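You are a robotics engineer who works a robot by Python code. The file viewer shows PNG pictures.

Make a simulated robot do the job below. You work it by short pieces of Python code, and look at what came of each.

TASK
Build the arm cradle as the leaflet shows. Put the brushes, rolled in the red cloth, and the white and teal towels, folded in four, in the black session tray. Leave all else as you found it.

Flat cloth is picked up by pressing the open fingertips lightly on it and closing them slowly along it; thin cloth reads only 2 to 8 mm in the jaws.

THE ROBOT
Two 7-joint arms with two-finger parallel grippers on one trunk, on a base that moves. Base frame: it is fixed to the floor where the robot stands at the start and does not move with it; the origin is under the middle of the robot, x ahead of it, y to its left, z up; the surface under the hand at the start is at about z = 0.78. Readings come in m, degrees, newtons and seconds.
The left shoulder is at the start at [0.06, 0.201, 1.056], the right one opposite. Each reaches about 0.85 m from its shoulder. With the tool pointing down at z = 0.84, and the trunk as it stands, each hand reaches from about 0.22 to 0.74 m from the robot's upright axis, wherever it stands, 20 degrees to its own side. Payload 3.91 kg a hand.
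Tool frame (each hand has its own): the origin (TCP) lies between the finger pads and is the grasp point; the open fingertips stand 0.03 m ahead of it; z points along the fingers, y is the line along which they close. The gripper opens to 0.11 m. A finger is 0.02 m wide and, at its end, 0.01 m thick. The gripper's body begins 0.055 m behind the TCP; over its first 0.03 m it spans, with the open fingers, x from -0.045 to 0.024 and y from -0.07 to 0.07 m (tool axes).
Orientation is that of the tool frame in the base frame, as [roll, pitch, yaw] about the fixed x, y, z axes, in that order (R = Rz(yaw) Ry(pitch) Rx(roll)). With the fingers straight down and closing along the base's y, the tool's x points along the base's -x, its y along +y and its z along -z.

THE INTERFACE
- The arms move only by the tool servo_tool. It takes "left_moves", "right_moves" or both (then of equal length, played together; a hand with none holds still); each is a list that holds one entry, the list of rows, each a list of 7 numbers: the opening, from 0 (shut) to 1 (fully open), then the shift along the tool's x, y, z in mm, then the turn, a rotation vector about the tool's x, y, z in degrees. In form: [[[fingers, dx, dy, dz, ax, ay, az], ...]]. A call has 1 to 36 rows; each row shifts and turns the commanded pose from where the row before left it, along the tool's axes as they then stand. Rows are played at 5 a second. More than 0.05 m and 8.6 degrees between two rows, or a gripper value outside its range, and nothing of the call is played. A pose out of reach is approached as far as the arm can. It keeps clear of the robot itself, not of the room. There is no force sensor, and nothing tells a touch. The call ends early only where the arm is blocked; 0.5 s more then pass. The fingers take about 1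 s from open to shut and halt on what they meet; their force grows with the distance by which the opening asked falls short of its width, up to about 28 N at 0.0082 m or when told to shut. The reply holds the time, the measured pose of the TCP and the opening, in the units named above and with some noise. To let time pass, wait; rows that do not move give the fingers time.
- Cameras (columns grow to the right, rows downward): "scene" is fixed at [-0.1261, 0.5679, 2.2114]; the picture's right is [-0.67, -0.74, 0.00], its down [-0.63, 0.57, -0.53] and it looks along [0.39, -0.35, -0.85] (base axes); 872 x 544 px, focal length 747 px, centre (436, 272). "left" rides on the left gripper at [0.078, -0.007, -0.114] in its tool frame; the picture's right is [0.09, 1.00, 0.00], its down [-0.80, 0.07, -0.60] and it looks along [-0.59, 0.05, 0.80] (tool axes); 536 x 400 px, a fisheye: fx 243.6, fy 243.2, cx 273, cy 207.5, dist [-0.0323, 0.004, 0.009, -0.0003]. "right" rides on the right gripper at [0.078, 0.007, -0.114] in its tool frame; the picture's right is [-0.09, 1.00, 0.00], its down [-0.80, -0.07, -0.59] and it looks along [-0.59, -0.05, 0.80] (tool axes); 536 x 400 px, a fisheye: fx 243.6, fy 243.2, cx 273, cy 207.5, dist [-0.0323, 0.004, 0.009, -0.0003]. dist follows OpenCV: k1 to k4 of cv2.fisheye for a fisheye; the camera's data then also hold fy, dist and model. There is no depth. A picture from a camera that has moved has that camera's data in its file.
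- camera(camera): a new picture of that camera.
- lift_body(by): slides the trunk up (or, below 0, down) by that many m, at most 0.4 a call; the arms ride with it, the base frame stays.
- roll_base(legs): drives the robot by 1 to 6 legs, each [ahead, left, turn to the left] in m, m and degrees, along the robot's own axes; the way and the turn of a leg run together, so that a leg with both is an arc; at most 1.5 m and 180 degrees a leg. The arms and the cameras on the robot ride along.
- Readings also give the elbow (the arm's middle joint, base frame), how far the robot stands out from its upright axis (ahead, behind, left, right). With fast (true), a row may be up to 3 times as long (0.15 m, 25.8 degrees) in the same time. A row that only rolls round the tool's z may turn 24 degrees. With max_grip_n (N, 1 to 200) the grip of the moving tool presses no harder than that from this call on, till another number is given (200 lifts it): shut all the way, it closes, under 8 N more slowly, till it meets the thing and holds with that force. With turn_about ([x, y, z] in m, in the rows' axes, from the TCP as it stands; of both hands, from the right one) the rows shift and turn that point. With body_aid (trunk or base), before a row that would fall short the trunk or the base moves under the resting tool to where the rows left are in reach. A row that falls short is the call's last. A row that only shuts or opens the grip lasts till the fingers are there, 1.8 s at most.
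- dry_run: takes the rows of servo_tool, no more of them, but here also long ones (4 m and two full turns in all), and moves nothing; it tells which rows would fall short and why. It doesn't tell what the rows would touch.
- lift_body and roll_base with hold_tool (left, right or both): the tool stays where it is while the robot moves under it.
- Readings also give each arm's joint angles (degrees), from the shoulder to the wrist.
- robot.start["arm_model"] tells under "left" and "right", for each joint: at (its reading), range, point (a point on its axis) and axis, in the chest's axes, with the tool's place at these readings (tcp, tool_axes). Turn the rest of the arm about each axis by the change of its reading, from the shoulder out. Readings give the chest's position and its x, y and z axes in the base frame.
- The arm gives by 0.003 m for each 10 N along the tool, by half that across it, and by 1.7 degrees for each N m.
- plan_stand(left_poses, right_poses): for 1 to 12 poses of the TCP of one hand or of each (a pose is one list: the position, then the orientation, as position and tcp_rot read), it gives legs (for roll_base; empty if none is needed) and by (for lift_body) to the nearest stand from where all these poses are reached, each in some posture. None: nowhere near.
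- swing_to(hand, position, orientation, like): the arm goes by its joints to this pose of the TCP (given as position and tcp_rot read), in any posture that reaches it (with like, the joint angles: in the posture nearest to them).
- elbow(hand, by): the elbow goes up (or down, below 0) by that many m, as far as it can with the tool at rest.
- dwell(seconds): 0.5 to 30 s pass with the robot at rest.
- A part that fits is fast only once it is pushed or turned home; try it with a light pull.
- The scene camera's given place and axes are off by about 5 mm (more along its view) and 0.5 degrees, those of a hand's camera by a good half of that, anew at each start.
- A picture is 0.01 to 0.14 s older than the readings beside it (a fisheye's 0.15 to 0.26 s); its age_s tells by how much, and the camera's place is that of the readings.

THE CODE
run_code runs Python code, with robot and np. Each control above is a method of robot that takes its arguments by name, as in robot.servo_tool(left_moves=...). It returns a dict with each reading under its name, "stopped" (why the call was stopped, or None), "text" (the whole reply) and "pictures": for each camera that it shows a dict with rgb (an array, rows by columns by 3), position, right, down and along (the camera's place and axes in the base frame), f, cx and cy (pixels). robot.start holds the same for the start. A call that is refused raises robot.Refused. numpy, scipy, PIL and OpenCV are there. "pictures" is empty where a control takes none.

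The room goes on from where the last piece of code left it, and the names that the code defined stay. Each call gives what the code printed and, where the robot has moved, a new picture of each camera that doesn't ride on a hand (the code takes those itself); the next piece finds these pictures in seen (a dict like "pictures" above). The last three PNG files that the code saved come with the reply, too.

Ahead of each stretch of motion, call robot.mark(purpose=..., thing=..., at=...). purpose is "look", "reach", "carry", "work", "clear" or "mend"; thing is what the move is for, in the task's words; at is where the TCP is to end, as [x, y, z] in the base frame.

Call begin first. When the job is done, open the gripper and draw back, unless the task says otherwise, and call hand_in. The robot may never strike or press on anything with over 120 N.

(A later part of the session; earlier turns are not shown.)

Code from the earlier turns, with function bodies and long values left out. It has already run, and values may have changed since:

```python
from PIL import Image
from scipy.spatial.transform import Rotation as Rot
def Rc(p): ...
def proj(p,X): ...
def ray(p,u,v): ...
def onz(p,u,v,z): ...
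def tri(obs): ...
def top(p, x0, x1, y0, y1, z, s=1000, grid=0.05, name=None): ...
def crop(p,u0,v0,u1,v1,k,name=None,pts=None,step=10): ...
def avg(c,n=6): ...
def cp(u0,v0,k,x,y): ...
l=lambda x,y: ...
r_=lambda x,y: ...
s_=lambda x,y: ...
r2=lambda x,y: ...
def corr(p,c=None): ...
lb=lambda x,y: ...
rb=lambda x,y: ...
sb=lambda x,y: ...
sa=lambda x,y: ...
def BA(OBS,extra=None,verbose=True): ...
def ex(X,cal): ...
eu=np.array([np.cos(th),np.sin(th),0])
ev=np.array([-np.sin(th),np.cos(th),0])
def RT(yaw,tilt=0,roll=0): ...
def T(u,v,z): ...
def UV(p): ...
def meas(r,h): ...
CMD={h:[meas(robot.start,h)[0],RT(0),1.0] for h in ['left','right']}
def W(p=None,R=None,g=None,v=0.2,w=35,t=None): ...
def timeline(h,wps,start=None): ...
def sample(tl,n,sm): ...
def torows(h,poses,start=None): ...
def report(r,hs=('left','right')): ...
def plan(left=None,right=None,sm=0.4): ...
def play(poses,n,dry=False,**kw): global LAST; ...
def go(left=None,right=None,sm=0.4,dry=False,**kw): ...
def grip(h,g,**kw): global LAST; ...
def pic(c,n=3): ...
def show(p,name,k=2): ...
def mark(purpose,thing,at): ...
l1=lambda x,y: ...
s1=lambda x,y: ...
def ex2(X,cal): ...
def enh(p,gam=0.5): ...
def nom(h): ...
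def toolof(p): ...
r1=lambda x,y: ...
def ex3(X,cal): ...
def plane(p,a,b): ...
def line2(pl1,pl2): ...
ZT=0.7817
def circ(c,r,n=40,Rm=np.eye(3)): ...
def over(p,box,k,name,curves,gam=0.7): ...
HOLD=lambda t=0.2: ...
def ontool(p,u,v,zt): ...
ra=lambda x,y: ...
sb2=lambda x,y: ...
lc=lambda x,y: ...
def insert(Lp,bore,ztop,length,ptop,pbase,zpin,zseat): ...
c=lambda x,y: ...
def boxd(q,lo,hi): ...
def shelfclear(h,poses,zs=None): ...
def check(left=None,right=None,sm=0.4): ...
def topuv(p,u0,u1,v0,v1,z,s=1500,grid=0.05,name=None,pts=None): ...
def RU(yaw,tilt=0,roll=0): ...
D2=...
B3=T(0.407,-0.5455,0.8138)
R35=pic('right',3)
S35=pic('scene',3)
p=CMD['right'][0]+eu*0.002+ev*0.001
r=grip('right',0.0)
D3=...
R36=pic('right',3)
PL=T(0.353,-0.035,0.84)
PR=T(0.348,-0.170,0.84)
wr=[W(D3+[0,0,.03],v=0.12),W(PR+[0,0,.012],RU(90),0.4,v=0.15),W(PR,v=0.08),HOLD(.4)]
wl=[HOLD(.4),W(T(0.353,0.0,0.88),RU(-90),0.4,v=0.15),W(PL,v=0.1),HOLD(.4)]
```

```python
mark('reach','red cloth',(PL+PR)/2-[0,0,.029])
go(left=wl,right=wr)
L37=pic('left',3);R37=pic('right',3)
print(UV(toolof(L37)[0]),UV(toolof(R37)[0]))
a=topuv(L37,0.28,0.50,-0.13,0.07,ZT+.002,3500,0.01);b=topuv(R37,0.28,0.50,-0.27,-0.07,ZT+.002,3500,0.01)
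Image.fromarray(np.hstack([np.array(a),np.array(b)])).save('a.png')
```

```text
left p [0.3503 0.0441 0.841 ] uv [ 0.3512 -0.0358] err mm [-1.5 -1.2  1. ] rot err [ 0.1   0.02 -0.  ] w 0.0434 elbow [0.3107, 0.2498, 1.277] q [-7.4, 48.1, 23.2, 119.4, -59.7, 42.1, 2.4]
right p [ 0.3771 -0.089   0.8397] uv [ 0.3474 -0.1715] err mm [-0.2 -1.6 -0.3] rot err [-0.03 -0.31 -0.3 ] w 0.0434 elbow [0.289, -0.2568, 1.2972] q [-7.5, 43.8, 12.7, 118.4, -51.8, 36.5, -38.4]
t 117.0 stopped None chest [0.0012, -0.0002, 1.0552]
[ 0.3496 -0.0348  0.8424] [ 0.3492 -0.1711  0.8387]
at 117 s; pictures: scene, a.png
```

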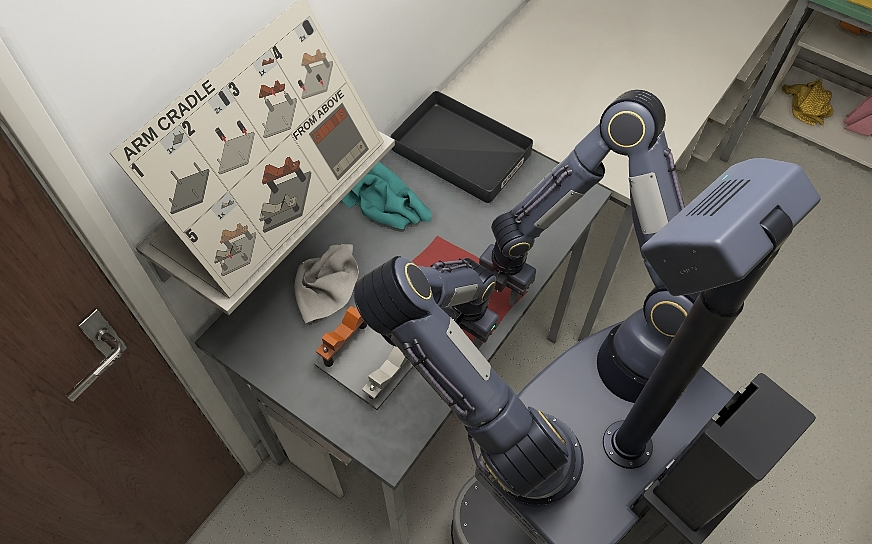

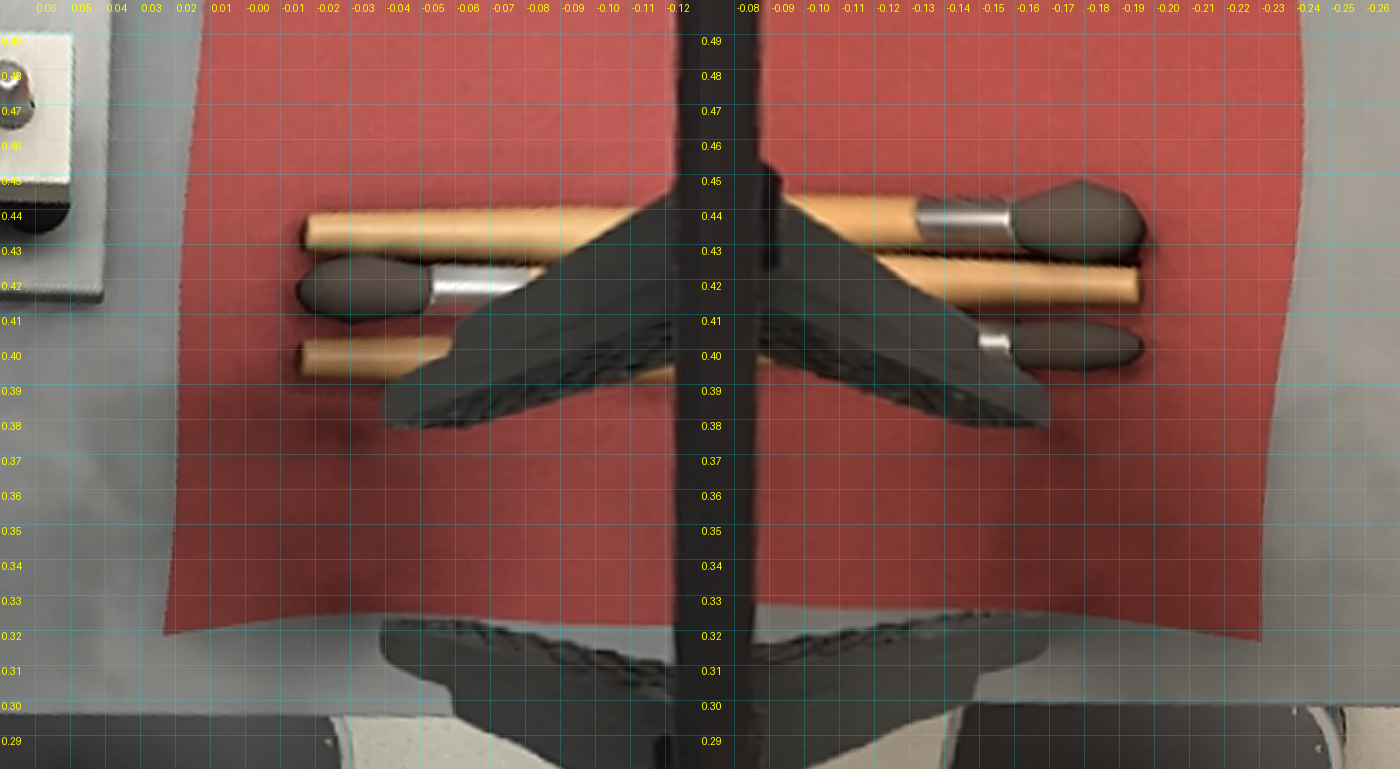

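```python
PL=T(0.356,-0.035,0.8105); PR=T(0.351,-0.170,0.8115)
r=go(left=[W(PL+[0,0,.008],v=0.07),W(PL,v=0.025),HOLD()],right=[W(PR+[0,0,.008],v=0.07),W(PR,v=0.025),HOLD()])
L38=pic('left',3);R38=pic('right',3)
Image.fromarray(np.hstack([np.array(crop(enh(q,.8),180,90,360,250,4)) for q in (L38,R38)])).save('a.png')
```

```text
left p [0.3534 0.0449 0.8124] uv [ 0.3544 -0.0357] err mm [-1.3 -1.1  1.9] rot err [ 0.1   0.02 -0.  ] w 0.0434 elbow [0.3259, 0.2341, 1.2627] q [-8.2, 52.5, 19.4, 118.3, -64.3, 38.4, 5.2]
right p [ 0.3803 -0.0881  0.8115] uv [ 0.3507 -0.1714] err mm [ 0.1 -1.4  0. ] rot err [-0.05 -0.22 -0.3 ] w 0.0434 elbow [0.3088, -0.2429, 1.28] q [-8.4, 48.5, 9.5, 117.2, -55.4, 32.8, -35.8]
t 118.5 stopped None chest [0.0012, -0.0002, 1.0552]
at 119 s; pictures: scene, a.png
```

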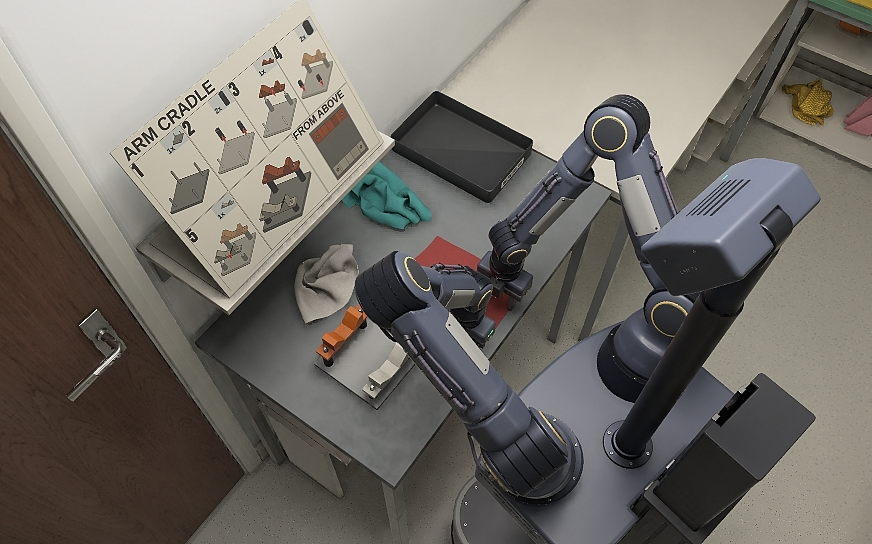

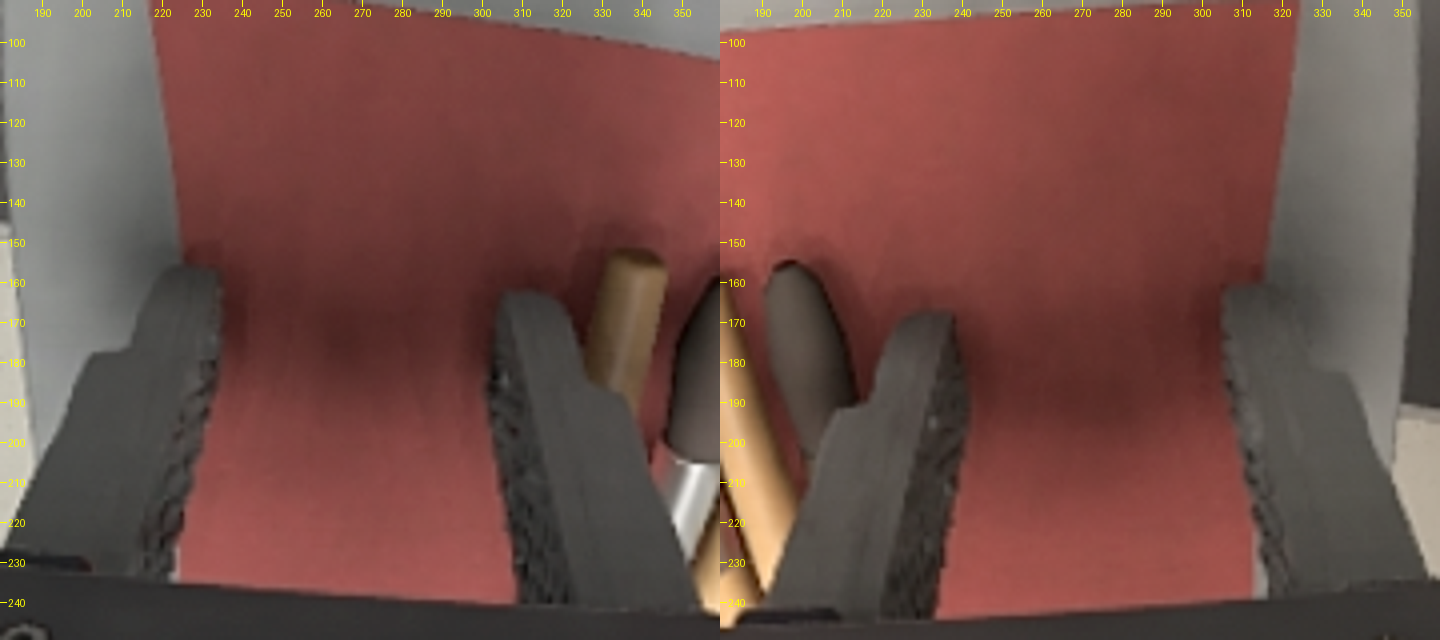

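```python
PL=T(0.356,-0.035,0.8092); PR=T(0.351,-0.170,0.8098)
r=go(left=[W(PL,v=0.02)],right=[W(PR,v=0.02)],sm=0.1)
```

```text
left p [0.353  0.0447 0.812 ] uv [ 0.354  -0.0359] err mm [-1.7 -1.3  2.8] rot err [ 0.1   0.02 -0.  ] w 0.0434 elbow [0.3261, 0.2368, 1.2618] q [-8.3, 52.6, 19.3, 118.4, -64.5, 38.3, 5.4]
right p [ 0.38   -0.0881  0.8115] uv [ 0.3504 -0.1713] err mm [-0.2 -1.4  1.7] rot err [-0.03 -0.31 -0.3 ] w 0.0427 elbow [0.3117, -0.2428, 1.2816] q [-8.4, 48.5, 9.5, 117.2, -55.5, 32.7, -35.7]
t 119.0 stopped None chest [0.001, -0.0002, 1.0554]
at 119 s; pictures: scene
```

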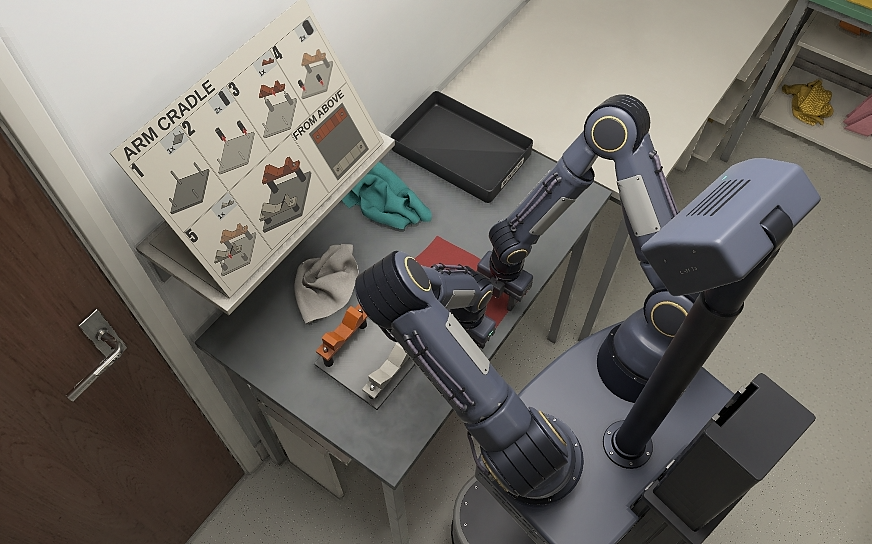

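```python
r=go(left=[W(PL+eu*.018+[0,0,.0005],g=0.0,t=1.6),HOLD(.4)],right=[W(PR+eu*.018+[0,0,.0005],g=0.0,t=1.6),HOLD(.4)],sm=0.2)
def both(box=(150,60,390,260),k=3,name='a.png'):
    global Lp,Rp
    Lp=pic('left',2);Rp=pic('right',2)
    Image.fromarray(np.hstack([np.array(crop(enh(q,.8),*box,k,step=20)) for q in (Lp,Rp)])).save(name)
both()
```

```text
left p [0.371  0.0498 0.8112] uv [ 0.3727 -0.0349] err mm [-1.3 -0.2  1.5] rot err [-0.02  0.1  -0.  ] w 0.0026 elbow [0.3287, 0.2429, 1.2556] q [-6.1, 52.9, 19.9, 115.6, -62.8, 39.6, 0.9]
right p [ 0.3977 -0.0829  0.811 ] uv [ 0.3689 -0.1702] err mm [-0.1 -0.3  0.7] rot err [-0.05  0.19  0.1 ] w 0.0021 elbow [0.3169, -0.246, 1.271] q [-7.1, 50.0, 11.1, 113.1, -53.4, 35.5, -39.4]
t 121.2 stopped None chest [0.0011, -0.0002, 1.0552]
at 121 s; pictures: scene, a.png
```

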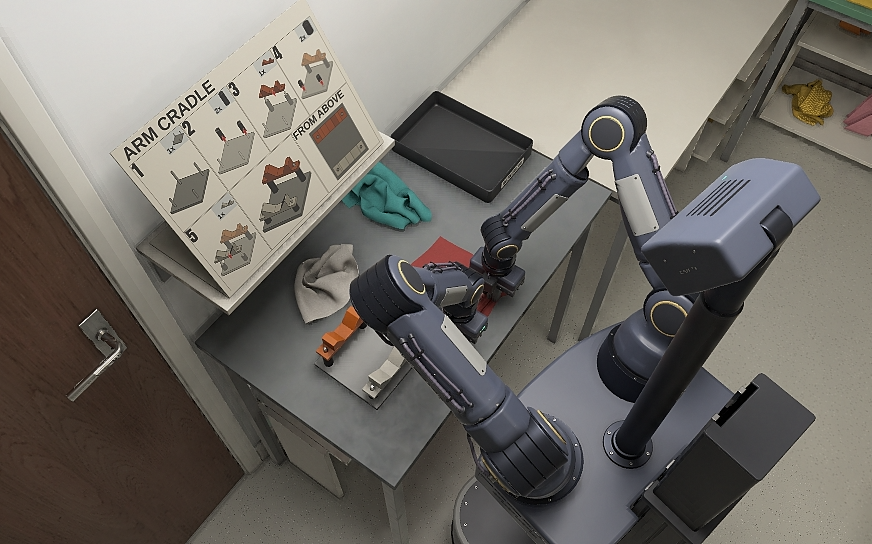

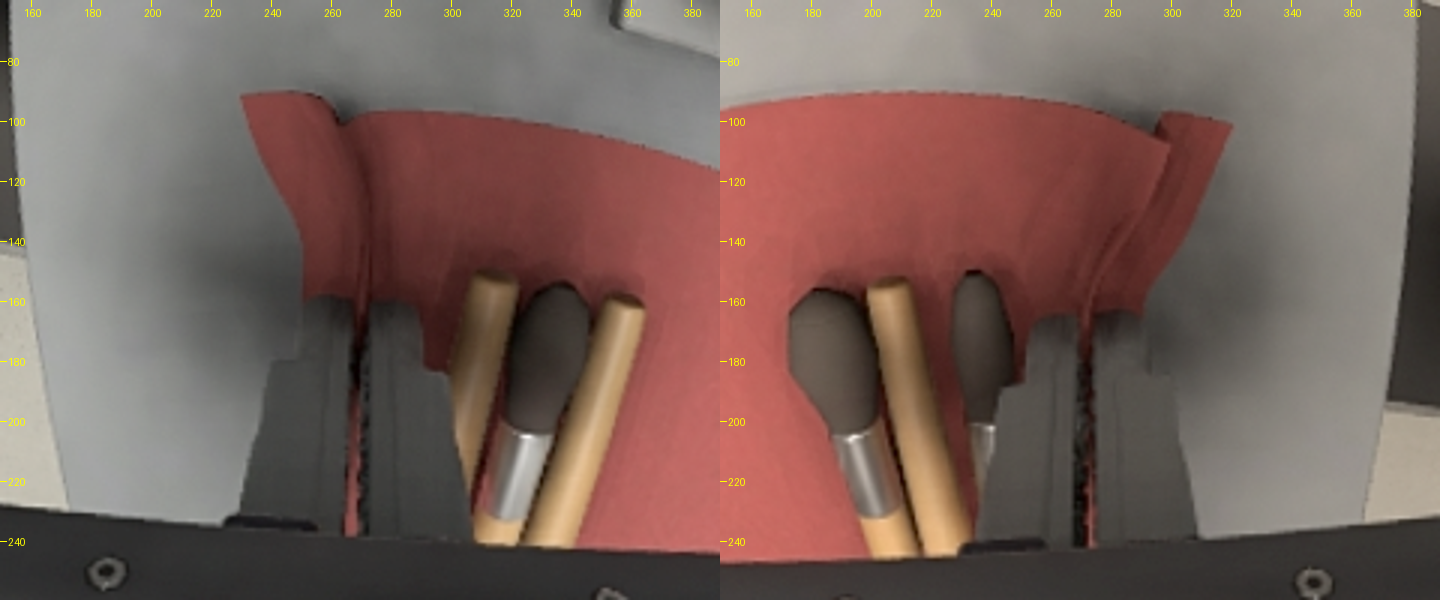

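```python
Z0=0.7815   # fingertip height at contact with the table, in readings
def RL(h,phi): return Rot.from_rotvec(ev*np.radians(phi)).as_matrix()@RU(-90 if h=='left' else 90)
def tipW(u,v,hh,Rm,g=None,**kw): return W(T(u,v,Z0+hh)-Rm[:,2]*0.03,Rm,g,**kw)
path=[(0.386,0.018,0),(0.413,0.038,8),(0.45,0.036,20),(0.48,0.013,30)]
wl=[tipW(u,-0.035,hh,RL('left',f),v=0.05) for u,hh,f in path]+[HOLD()]
wr=[tipW(u-.002,-0.170,hh,RL('right',f),v=0.05) for u,hh,f in path]+[HOLD()]
check(left=wl,right=wr)
mark('work','red cloth, over the brushes',(wl[-2]['p']+wr[-2]['p'])/2)
go(left=wl,right=wr)
both((130,40,410,260),3)
```

```text
Traceback (most recent call last):
  File "code62", line 6, in <module>
    wl=[tipW(u,-0.035,hh,RL('left',f),v=0.05) for u,hh,f in path]+[HOLD()]
        ~~~~^^^^^^^^^^^^^^^^^^^^^^^^^^^^^^^^^
TypeError: tipW() got multiple values for argument 'v'
at 121 s; pictures: none, as the robot has not moved
```

```python
def tipW(uu,vv,hh,Rm,g=None,**kw): return W(T(uu,vv,Z0+hh)-Rm[:,2]*0.03,Rm,g,**kw)
wl=[tipW(u,-0.035,hh,RL('left',f),v=0.05) for u,hh,f in path]+[HOLD()]
wr=[tipW(u-.002,-0.170,hh,RL('right',f),v=0.05) for u,hh,f in path]+[HOLD()]
check(left=wl,right=wr)
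mark('work','red cloth, over the brushes',(wl[-2]['p']+wr[-2]['p'])/2)
go(left=wl,right=wr)
both((130,40,410,260),3)
```

```text
left shelf clearance min 0.060 at row 16; wrist reach max 0.543
right shelf clearance min 0.072 at row 14; wrist reach max 0.586
every row is in reach
left p [0.4898 0.0761 0.8216] uv [ 0.4944 -0.036 ] err mm [-0.4 -1.1  1.1] rot err [ 0.12 -0.07 -0.  ] w 0.0021 elbow [0.3796, 0.2776, 1.1472] q [7.6, 70.9, 30.5, 67.9, -34.0, 82.1, -43.8]
right p [ 0.5186 -0.0563  0.8224] uv [ 0.4926 -0.1715] err mm [-0.  -1.6  1.9] rot err [ 0.26 -0.25 -0.4 ] w 0.0021 elbow [0.3893, -0.1965, 1.139] q [-6.0, 76.6, 18.4, 53.1, -32.1, 90.9, -69.9]
t 125.1 stopped None chest [0.0038, -0.0011, 1.0558]
at 126 s; pictures: scene, a.png
```

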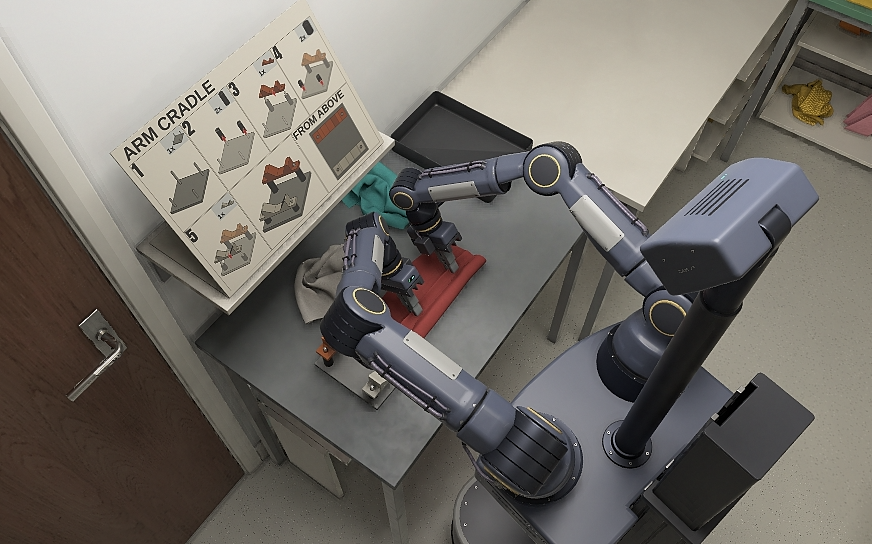

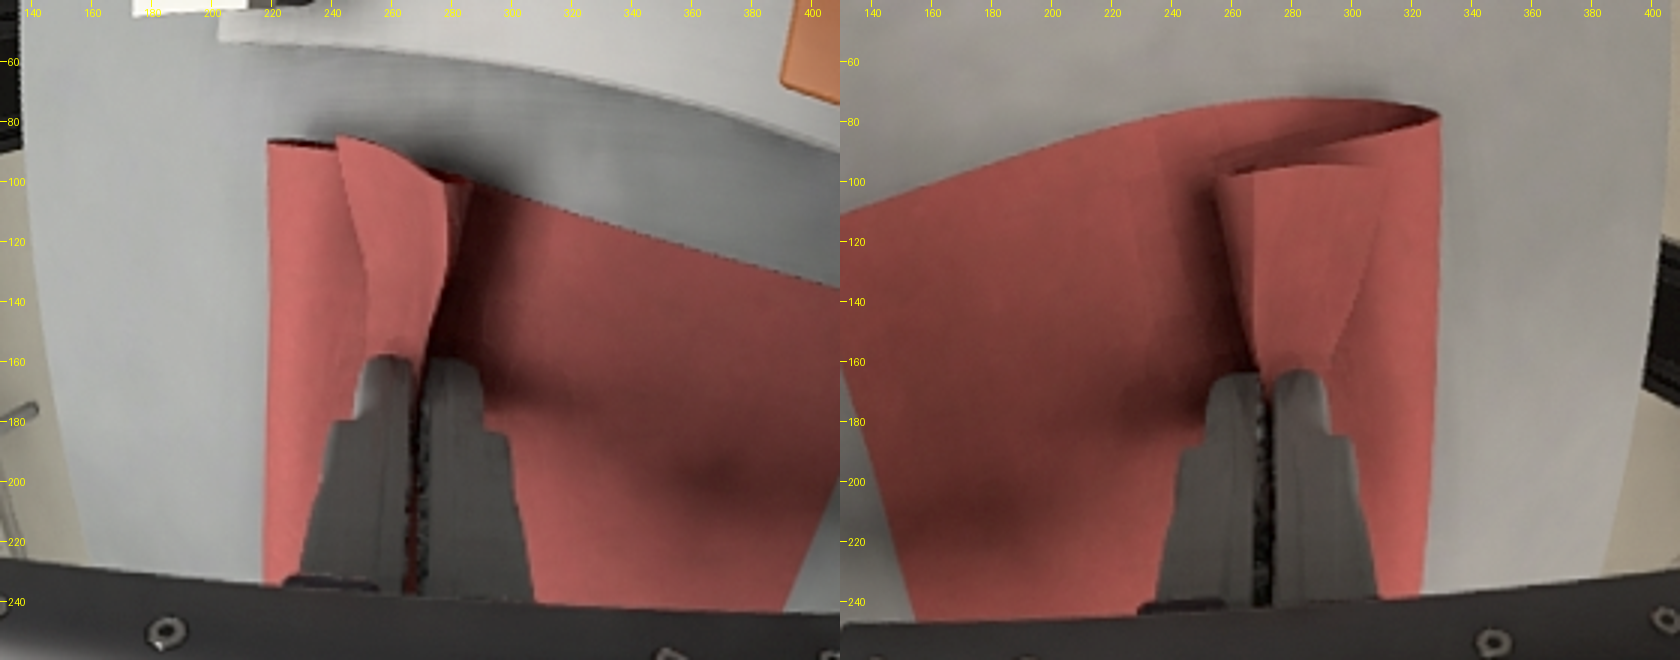

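```python
def tops(u0,u1,vl,vr,z,s=3200,name='a.png',g=0.02):
    a=topuv(Lp,u0,u1,*vl,z,s,g);b=topuv(Rp,u0,u1,*vr,z,s,g)
    Image.fromarray(np.hstack([np.array(a),np.array(b)])).save(name)
tops(0.38,0.62,(-0.13,0.07),(-0.28,-0.08),ZT+.01)
Sp=pic('scene',4); crop(enh(Sp,.8),380,220,510,350,8,'b.png')
```

```text
at 130 s; pictures: a.png, b.png
```

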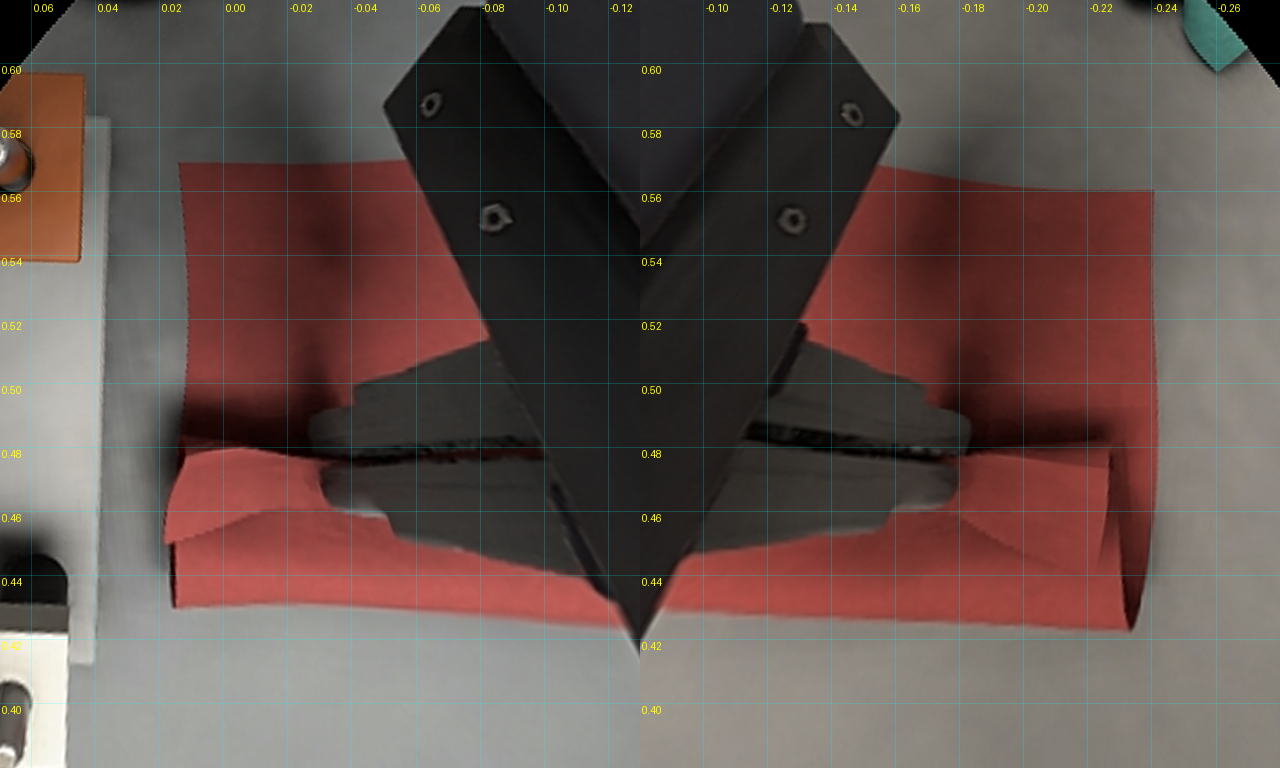

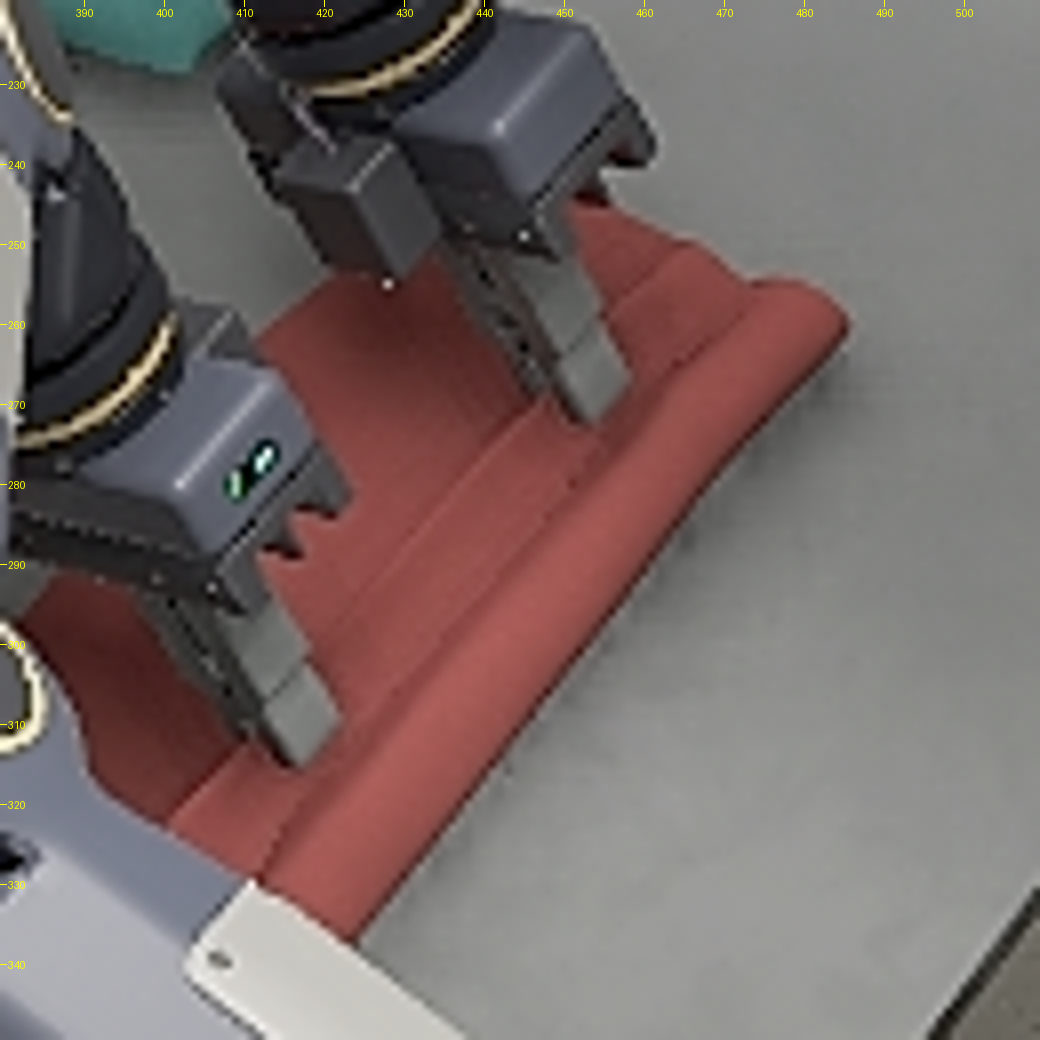

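```python
mark('clear','red cloth',T(0.51,-0.10,0.85))
go(left=[tipW(0.483,-0.035,0.013,RL('left',30),0.2,t=0.6),HOLD(.3)],right=[tipW(0.481,-0.170,0.013,RL('right',30),0.2,t=0.6),HOLD(.3)],sm=0.2)
wl=[tipW(0.507,-0.035,0.036,RL('left',25),v=0.07),tipW(0.551,-0.035,0.022,RL('left',0),0.26,v=0.08),HOLD(.3)]
wr=[tipW(0.505,-0.170,0.036,RL('right',25),v=0.07),tipW(0.547,-0.170,0.022,RL('right',0),0.26,v=0.08),HOLD(.3)]
check(left=wl,right=wr)
mark('reach','red cloth, far edge',T(0.549,-0.10,0.81))
go(left=wl,right=wr)
both((130,40,410,260),3,'b.png'); print(UV(toolof(Lp)[0]),UV(toolof(Rp)[0]))
tops(0.40,0.62,(-0.13,0.07),(-0.28,-0.08),ZT+.002,3500,g=0.01)
```

```text
left p [0.4924 0.0763 0.8214] uv [ 0.4969 -0.0364] err mm [-0.7 -1.6  0.9] rot err [ 0.1   0.02 -0.1 ] w 0.0222 elbow [0.3768, 0.2758, 1.1438] q [7.6, 71.2, 30.5, 67.2, -34.0, 82.5, -44.1]
right p [ 0.5207 -0.0553  0.8212] uv [ 0.4949 -0.171 ] err mm [-0.8 -1.2  0.7] rot err [-0.14  0.17 -0.  ] w 0.0222 elbow [0.3842, -0.1899, 1.137] q [-6.4, 77.6, 18.3, 51.1, -32.2, 92.2, -70.6]
t 131.6 stopped None chest [0.0039, -0.0011, 1.0558]
left shelf clearance min 0.037 at row 3; wrist reach max 0.546
right shelf clearance min 0.045 at row 3; wrist reach max 0.591
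every row is in reach
left p [0.5428 0.0899 0.8352] uv [ 0.5491 -0.0345] err mm [-2.   0.1  1.7] rot err [-0.02  0.1  -0.1 ] w 0.0283 elbow [0.3555, 0.2759, 1.2076] q [3.7, 60.5, 25.5, 81.0, -51.5, 58.4, -31.9]
right p [ 0.5724 -0.0441  0.8322] uv [ 0.5478 -0.1717] err mm [ 1.2 -1.5 -1.3] rot err [0.15 0.24 0.  ] w 0.0283 elbow [0.3657, -0.222, 1.1978] q [-5.6, 65.5, 18.2, 70.0, -42.7, 59.4, -62.0]
t 133.8 stopped None chest [0.0037, -0.0012, 1.0558]
[ 0.5492 -0.0354  0.8361] [ 0.5471 -0.1704  0.8328]
at 134 s; pictures: scene, b.png, a.png
```

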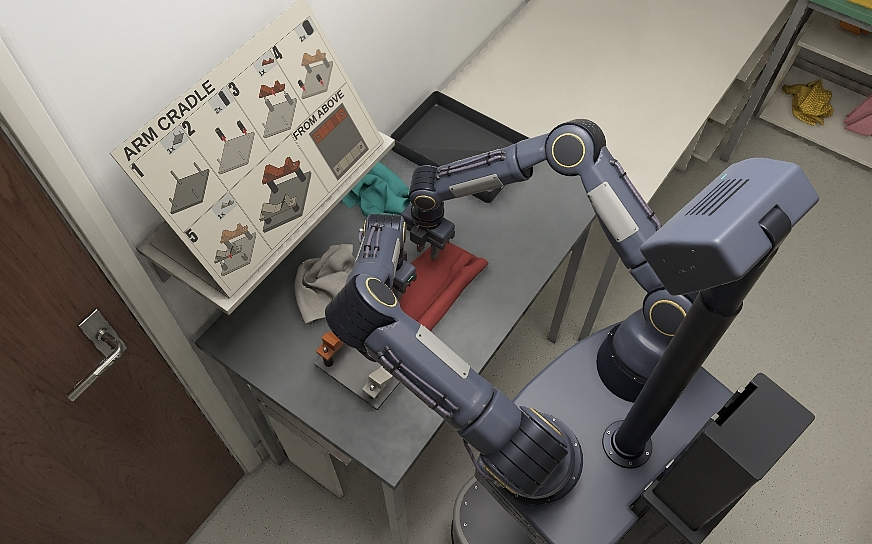

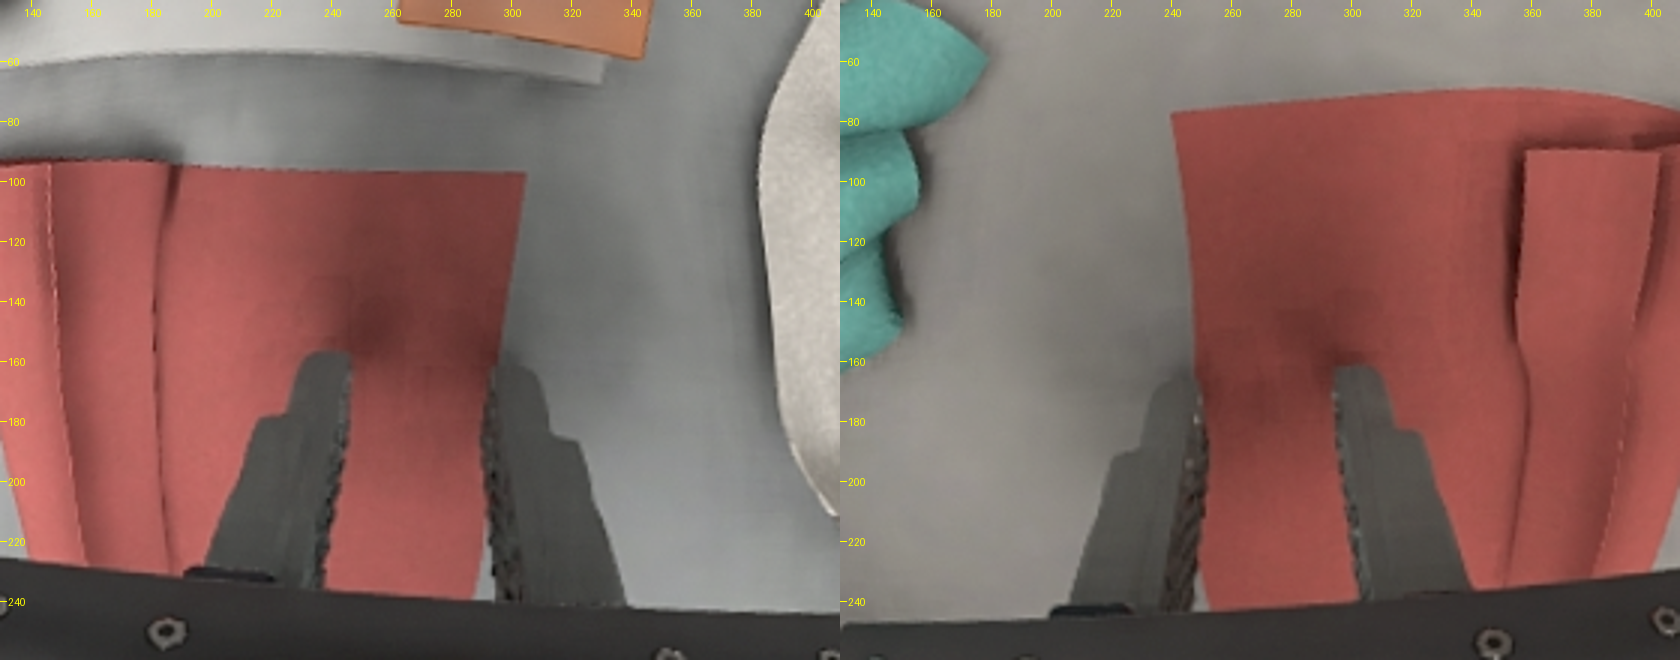

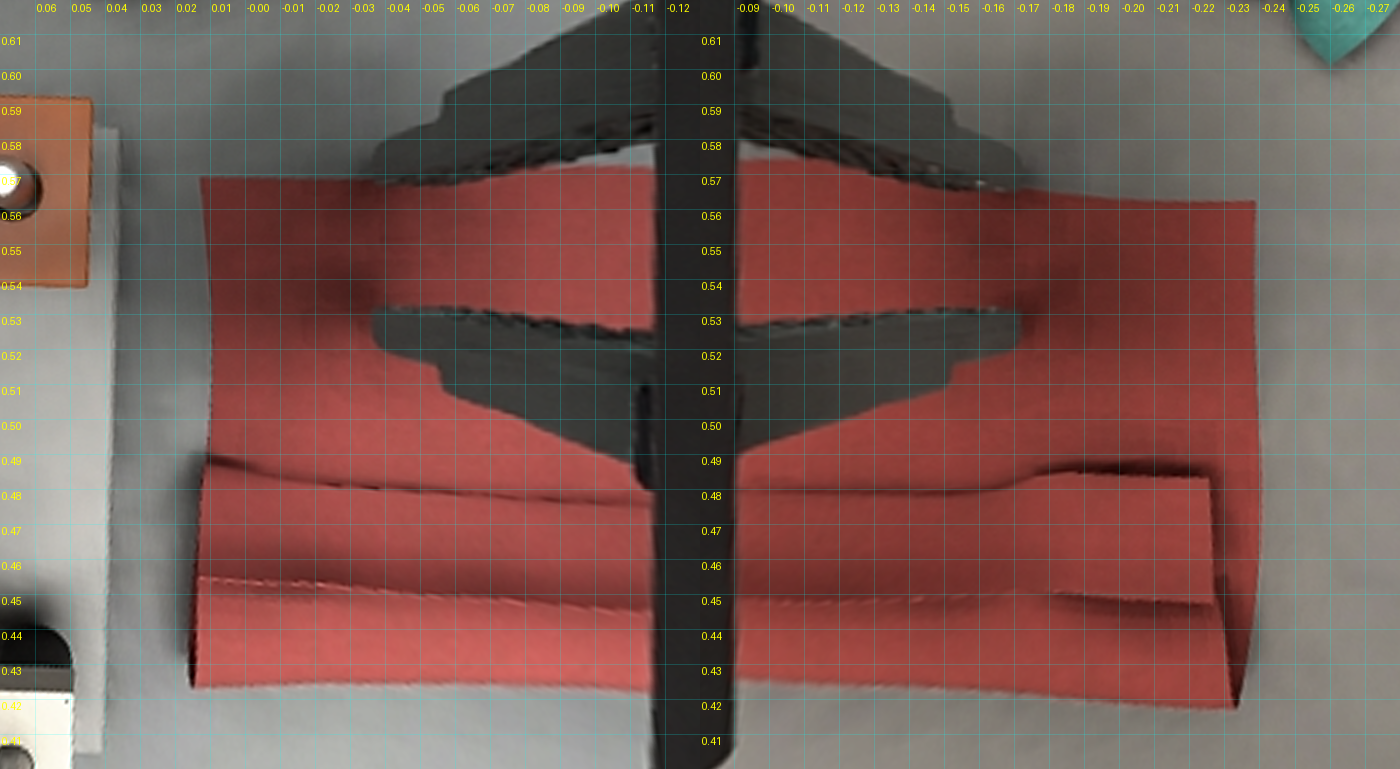

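```python
PL=T(0.551,-0.035,0.8090); PR=T(0.547,-0.170,0.8105)
r=go(left=[W(PL+[0,0,.007],v=0.07),W(PL,v=0.025)],right=[W(PR+[0,0,.007],v=0.07),W(PR,v=0.025)],sm=0.2)
r=go(left=[W(PL-eu*.011+[0,0,.0003],g=0.0,t=1.2),HOLD(.4)],right=[W(PR-eu*.011+[0,0,.0003],g=0.0,t=1.2),HOLD(.4)],sm=0.2)
both((130,40,410,260),3)
```

```text
left p [0.5435 0.0889 0.8116] uv [ 0.5496 -0.0356] err mm [-1.3 -0.9  2.6] rot err [-0.   0.  -0.1] w 0.0284 elbow [0.3622, 0.2727, 1.1947] q [3.9, 63.0, 24.0, 80.7, -52.8, 55.8, -31.3]
right p [ 0.5707 -0.042   0.8113] uv [ 0.5466 -0.1693] err mm [-0.5  0.6  0.8] rot err [0.15 0.24 0.  ] w 0.0283 elbow [0.3732, -0.2196, 1.1877] q [-5.3, 67.8, 17.3, 69.5, -43.4, 57.3, -61.8]
t 134.8 stopped None chest [0.0034, -0.0012, 1.0559]
left p [0.5322 0.0865 0.8113] uv [ 0.538  -0.0354] err mm [-1.8 -0.9  2. ] rot err [ 0. -0.  0.] w 0.0018 elbow [0.359, 0.2747, 1.2012] q [3.7, 61.9, 23.6, 83.6, -53.2, 54.3, -29.5]
right p [ 0.5615 -0.0456  0.8117] uv [ 0.5369 -0.1707] err mm [ 1.  -0.5  0.9] rot err [ 0.05  0.22 -0.2 ] w 0.0003 elbow [0.3666, -0.2206, 1.1905] q [-5.2, 66.3, 16.9, 72.9, -43.7, 55.8, -60.3]
t 142.3 stopped None chest [0.0034, -0.0013, 1.0558]
at 142 s; pictures: scene, a.png
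```

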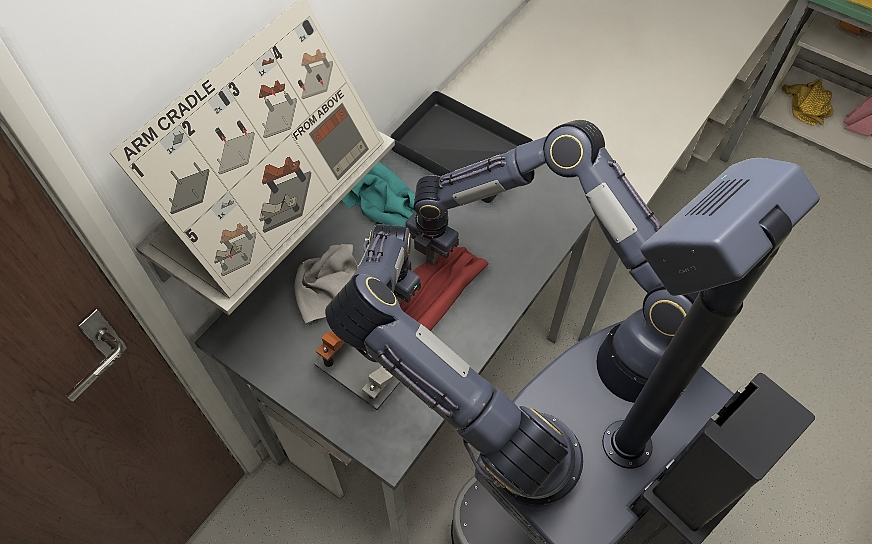

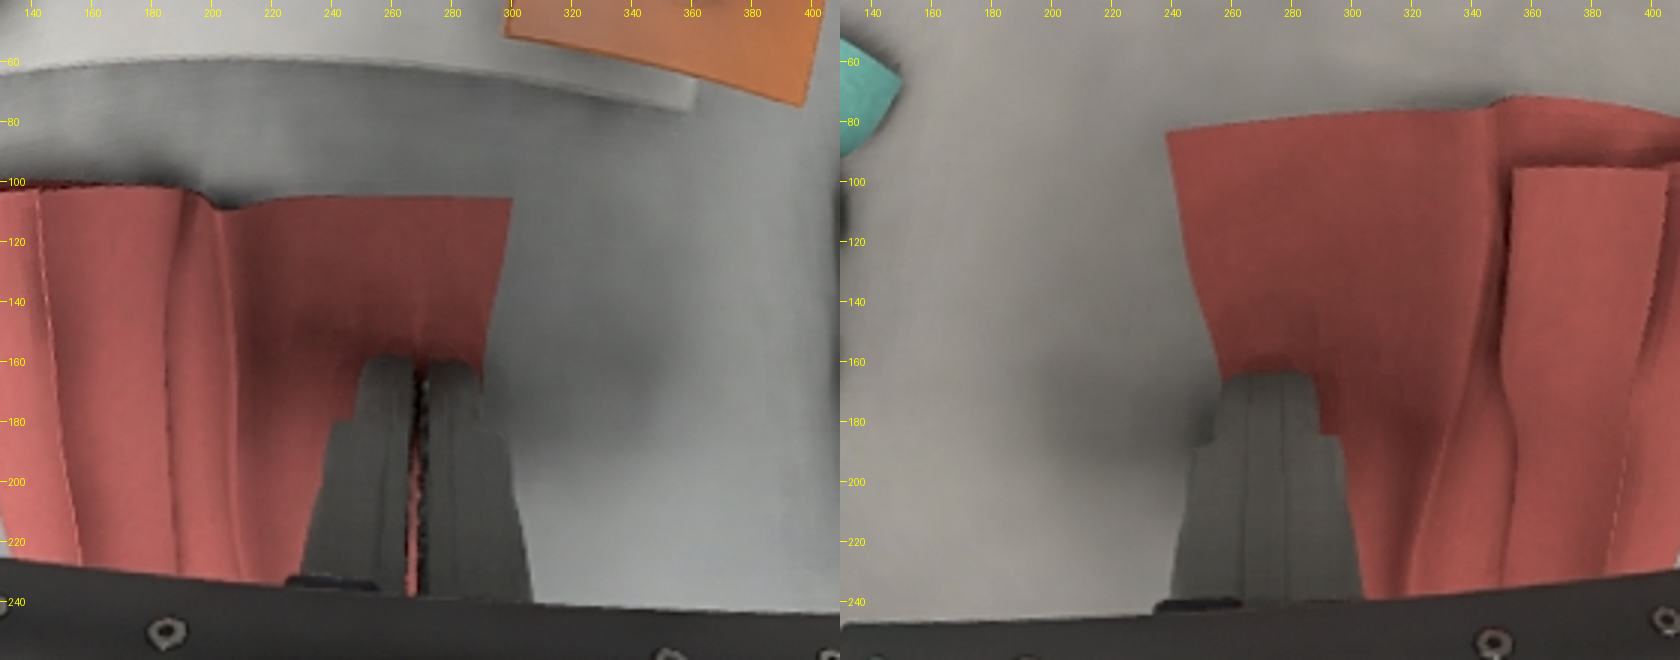

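```python
mark('mend','red cloth',T(0.556,-0.10,0.81))
PL=CMD['left'][0].copy(); PR=CMD['right'][0].copy()
go(left=[W(PL+eu*.019,v=0.04),W(g=0.15,t=0.3)],right=[W(PR+eu*.019,v=0.04),W(g=0.15,t=0.3)],sm=0.2)
wl=[tipW(0.555,-0.035,0.03,RL('left',0),0.3,v=0.08),tipW(0.456,-0.04,0.036,RL('left',0),0.6,v=0.12),HOLD(.3)]
wr=[tipW(0.553,-0.170,0.03,RL('right',0),0.3,v=0.08),tipW(0.453,-0.168,0.038,RL('right',0),0.6,v=0.12),HOLD(.3)]
mark('reach','brushes in the red cloth',T(0.455,-0.10,0.815))
go(left=wl,right=wr)
both((130,40,410,260),3,'b.png'); print(UV(toolof(Lp)[0]),UV(toolof(Rp)[0]))
tops(0.39,0.61,(-0.13,0.07),(-0.28,-0.08),ZT+.006,3500,g=0.01)
```

```text
left p [0.5506 0.0916 0.8114] uv [ 0.5571 -0.0346] err mm [-1.9 -0.   2.1] rot err [-0.02  0.1  -0.  ] w 0.0164 elbow [0.3618, 0.2756, 1.1906] q [4.0, 63.8, 24.0, 78.5, -52.1, 56.7, -33.1]
right p [ 0.579  -0.0418  0.8108] uv [ 0.5548 -0.171 ] err mm [-0. -1.  0.] rot err [-0.39 -0.09 -0.2 ] w 0.0168 elbow [0.3737, -0.2113, 1.1817] q [-5.8, 68.9, 17.0, 67.1, -43.3, 58.4, -62.3]
t 144.1 stopped None chest [0.0034, -0.0013, 1.0558]
left p [0.4521 0.0614 0.8486] uv [ 0.4543 -0.0419] err mm [-1.2 -2.2  1.1] rot err [-0.02  0.1   0.1 ] w 0.0686 elbow [0.3273, 0.2705, 1.2498] q [0.0, 52.2, 25.1, 101.0, -53.5, 51.2, -17.3]
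right p [ 0.4799 -0.0621  0.8509] uv [ 0.4536 -0.1685] err mm [ 0.7 -0.3  1.4] rot err [-0.   0.  -0.2] w 0.0661 elbow [0.3257, -0.2457, 1.2571] q [-5.8, 52.6, 16.2, 95.0, -44.4, 49.3, -52.1]
t 146.5 stopped None chest [0.0033, -0.0014, 1.0563]
[ 0.4553 -0.0393  0.8506] [ 0.4539 -0.1695  0.8491]
at 147 s; pictures: scene, b.png, a.png
```

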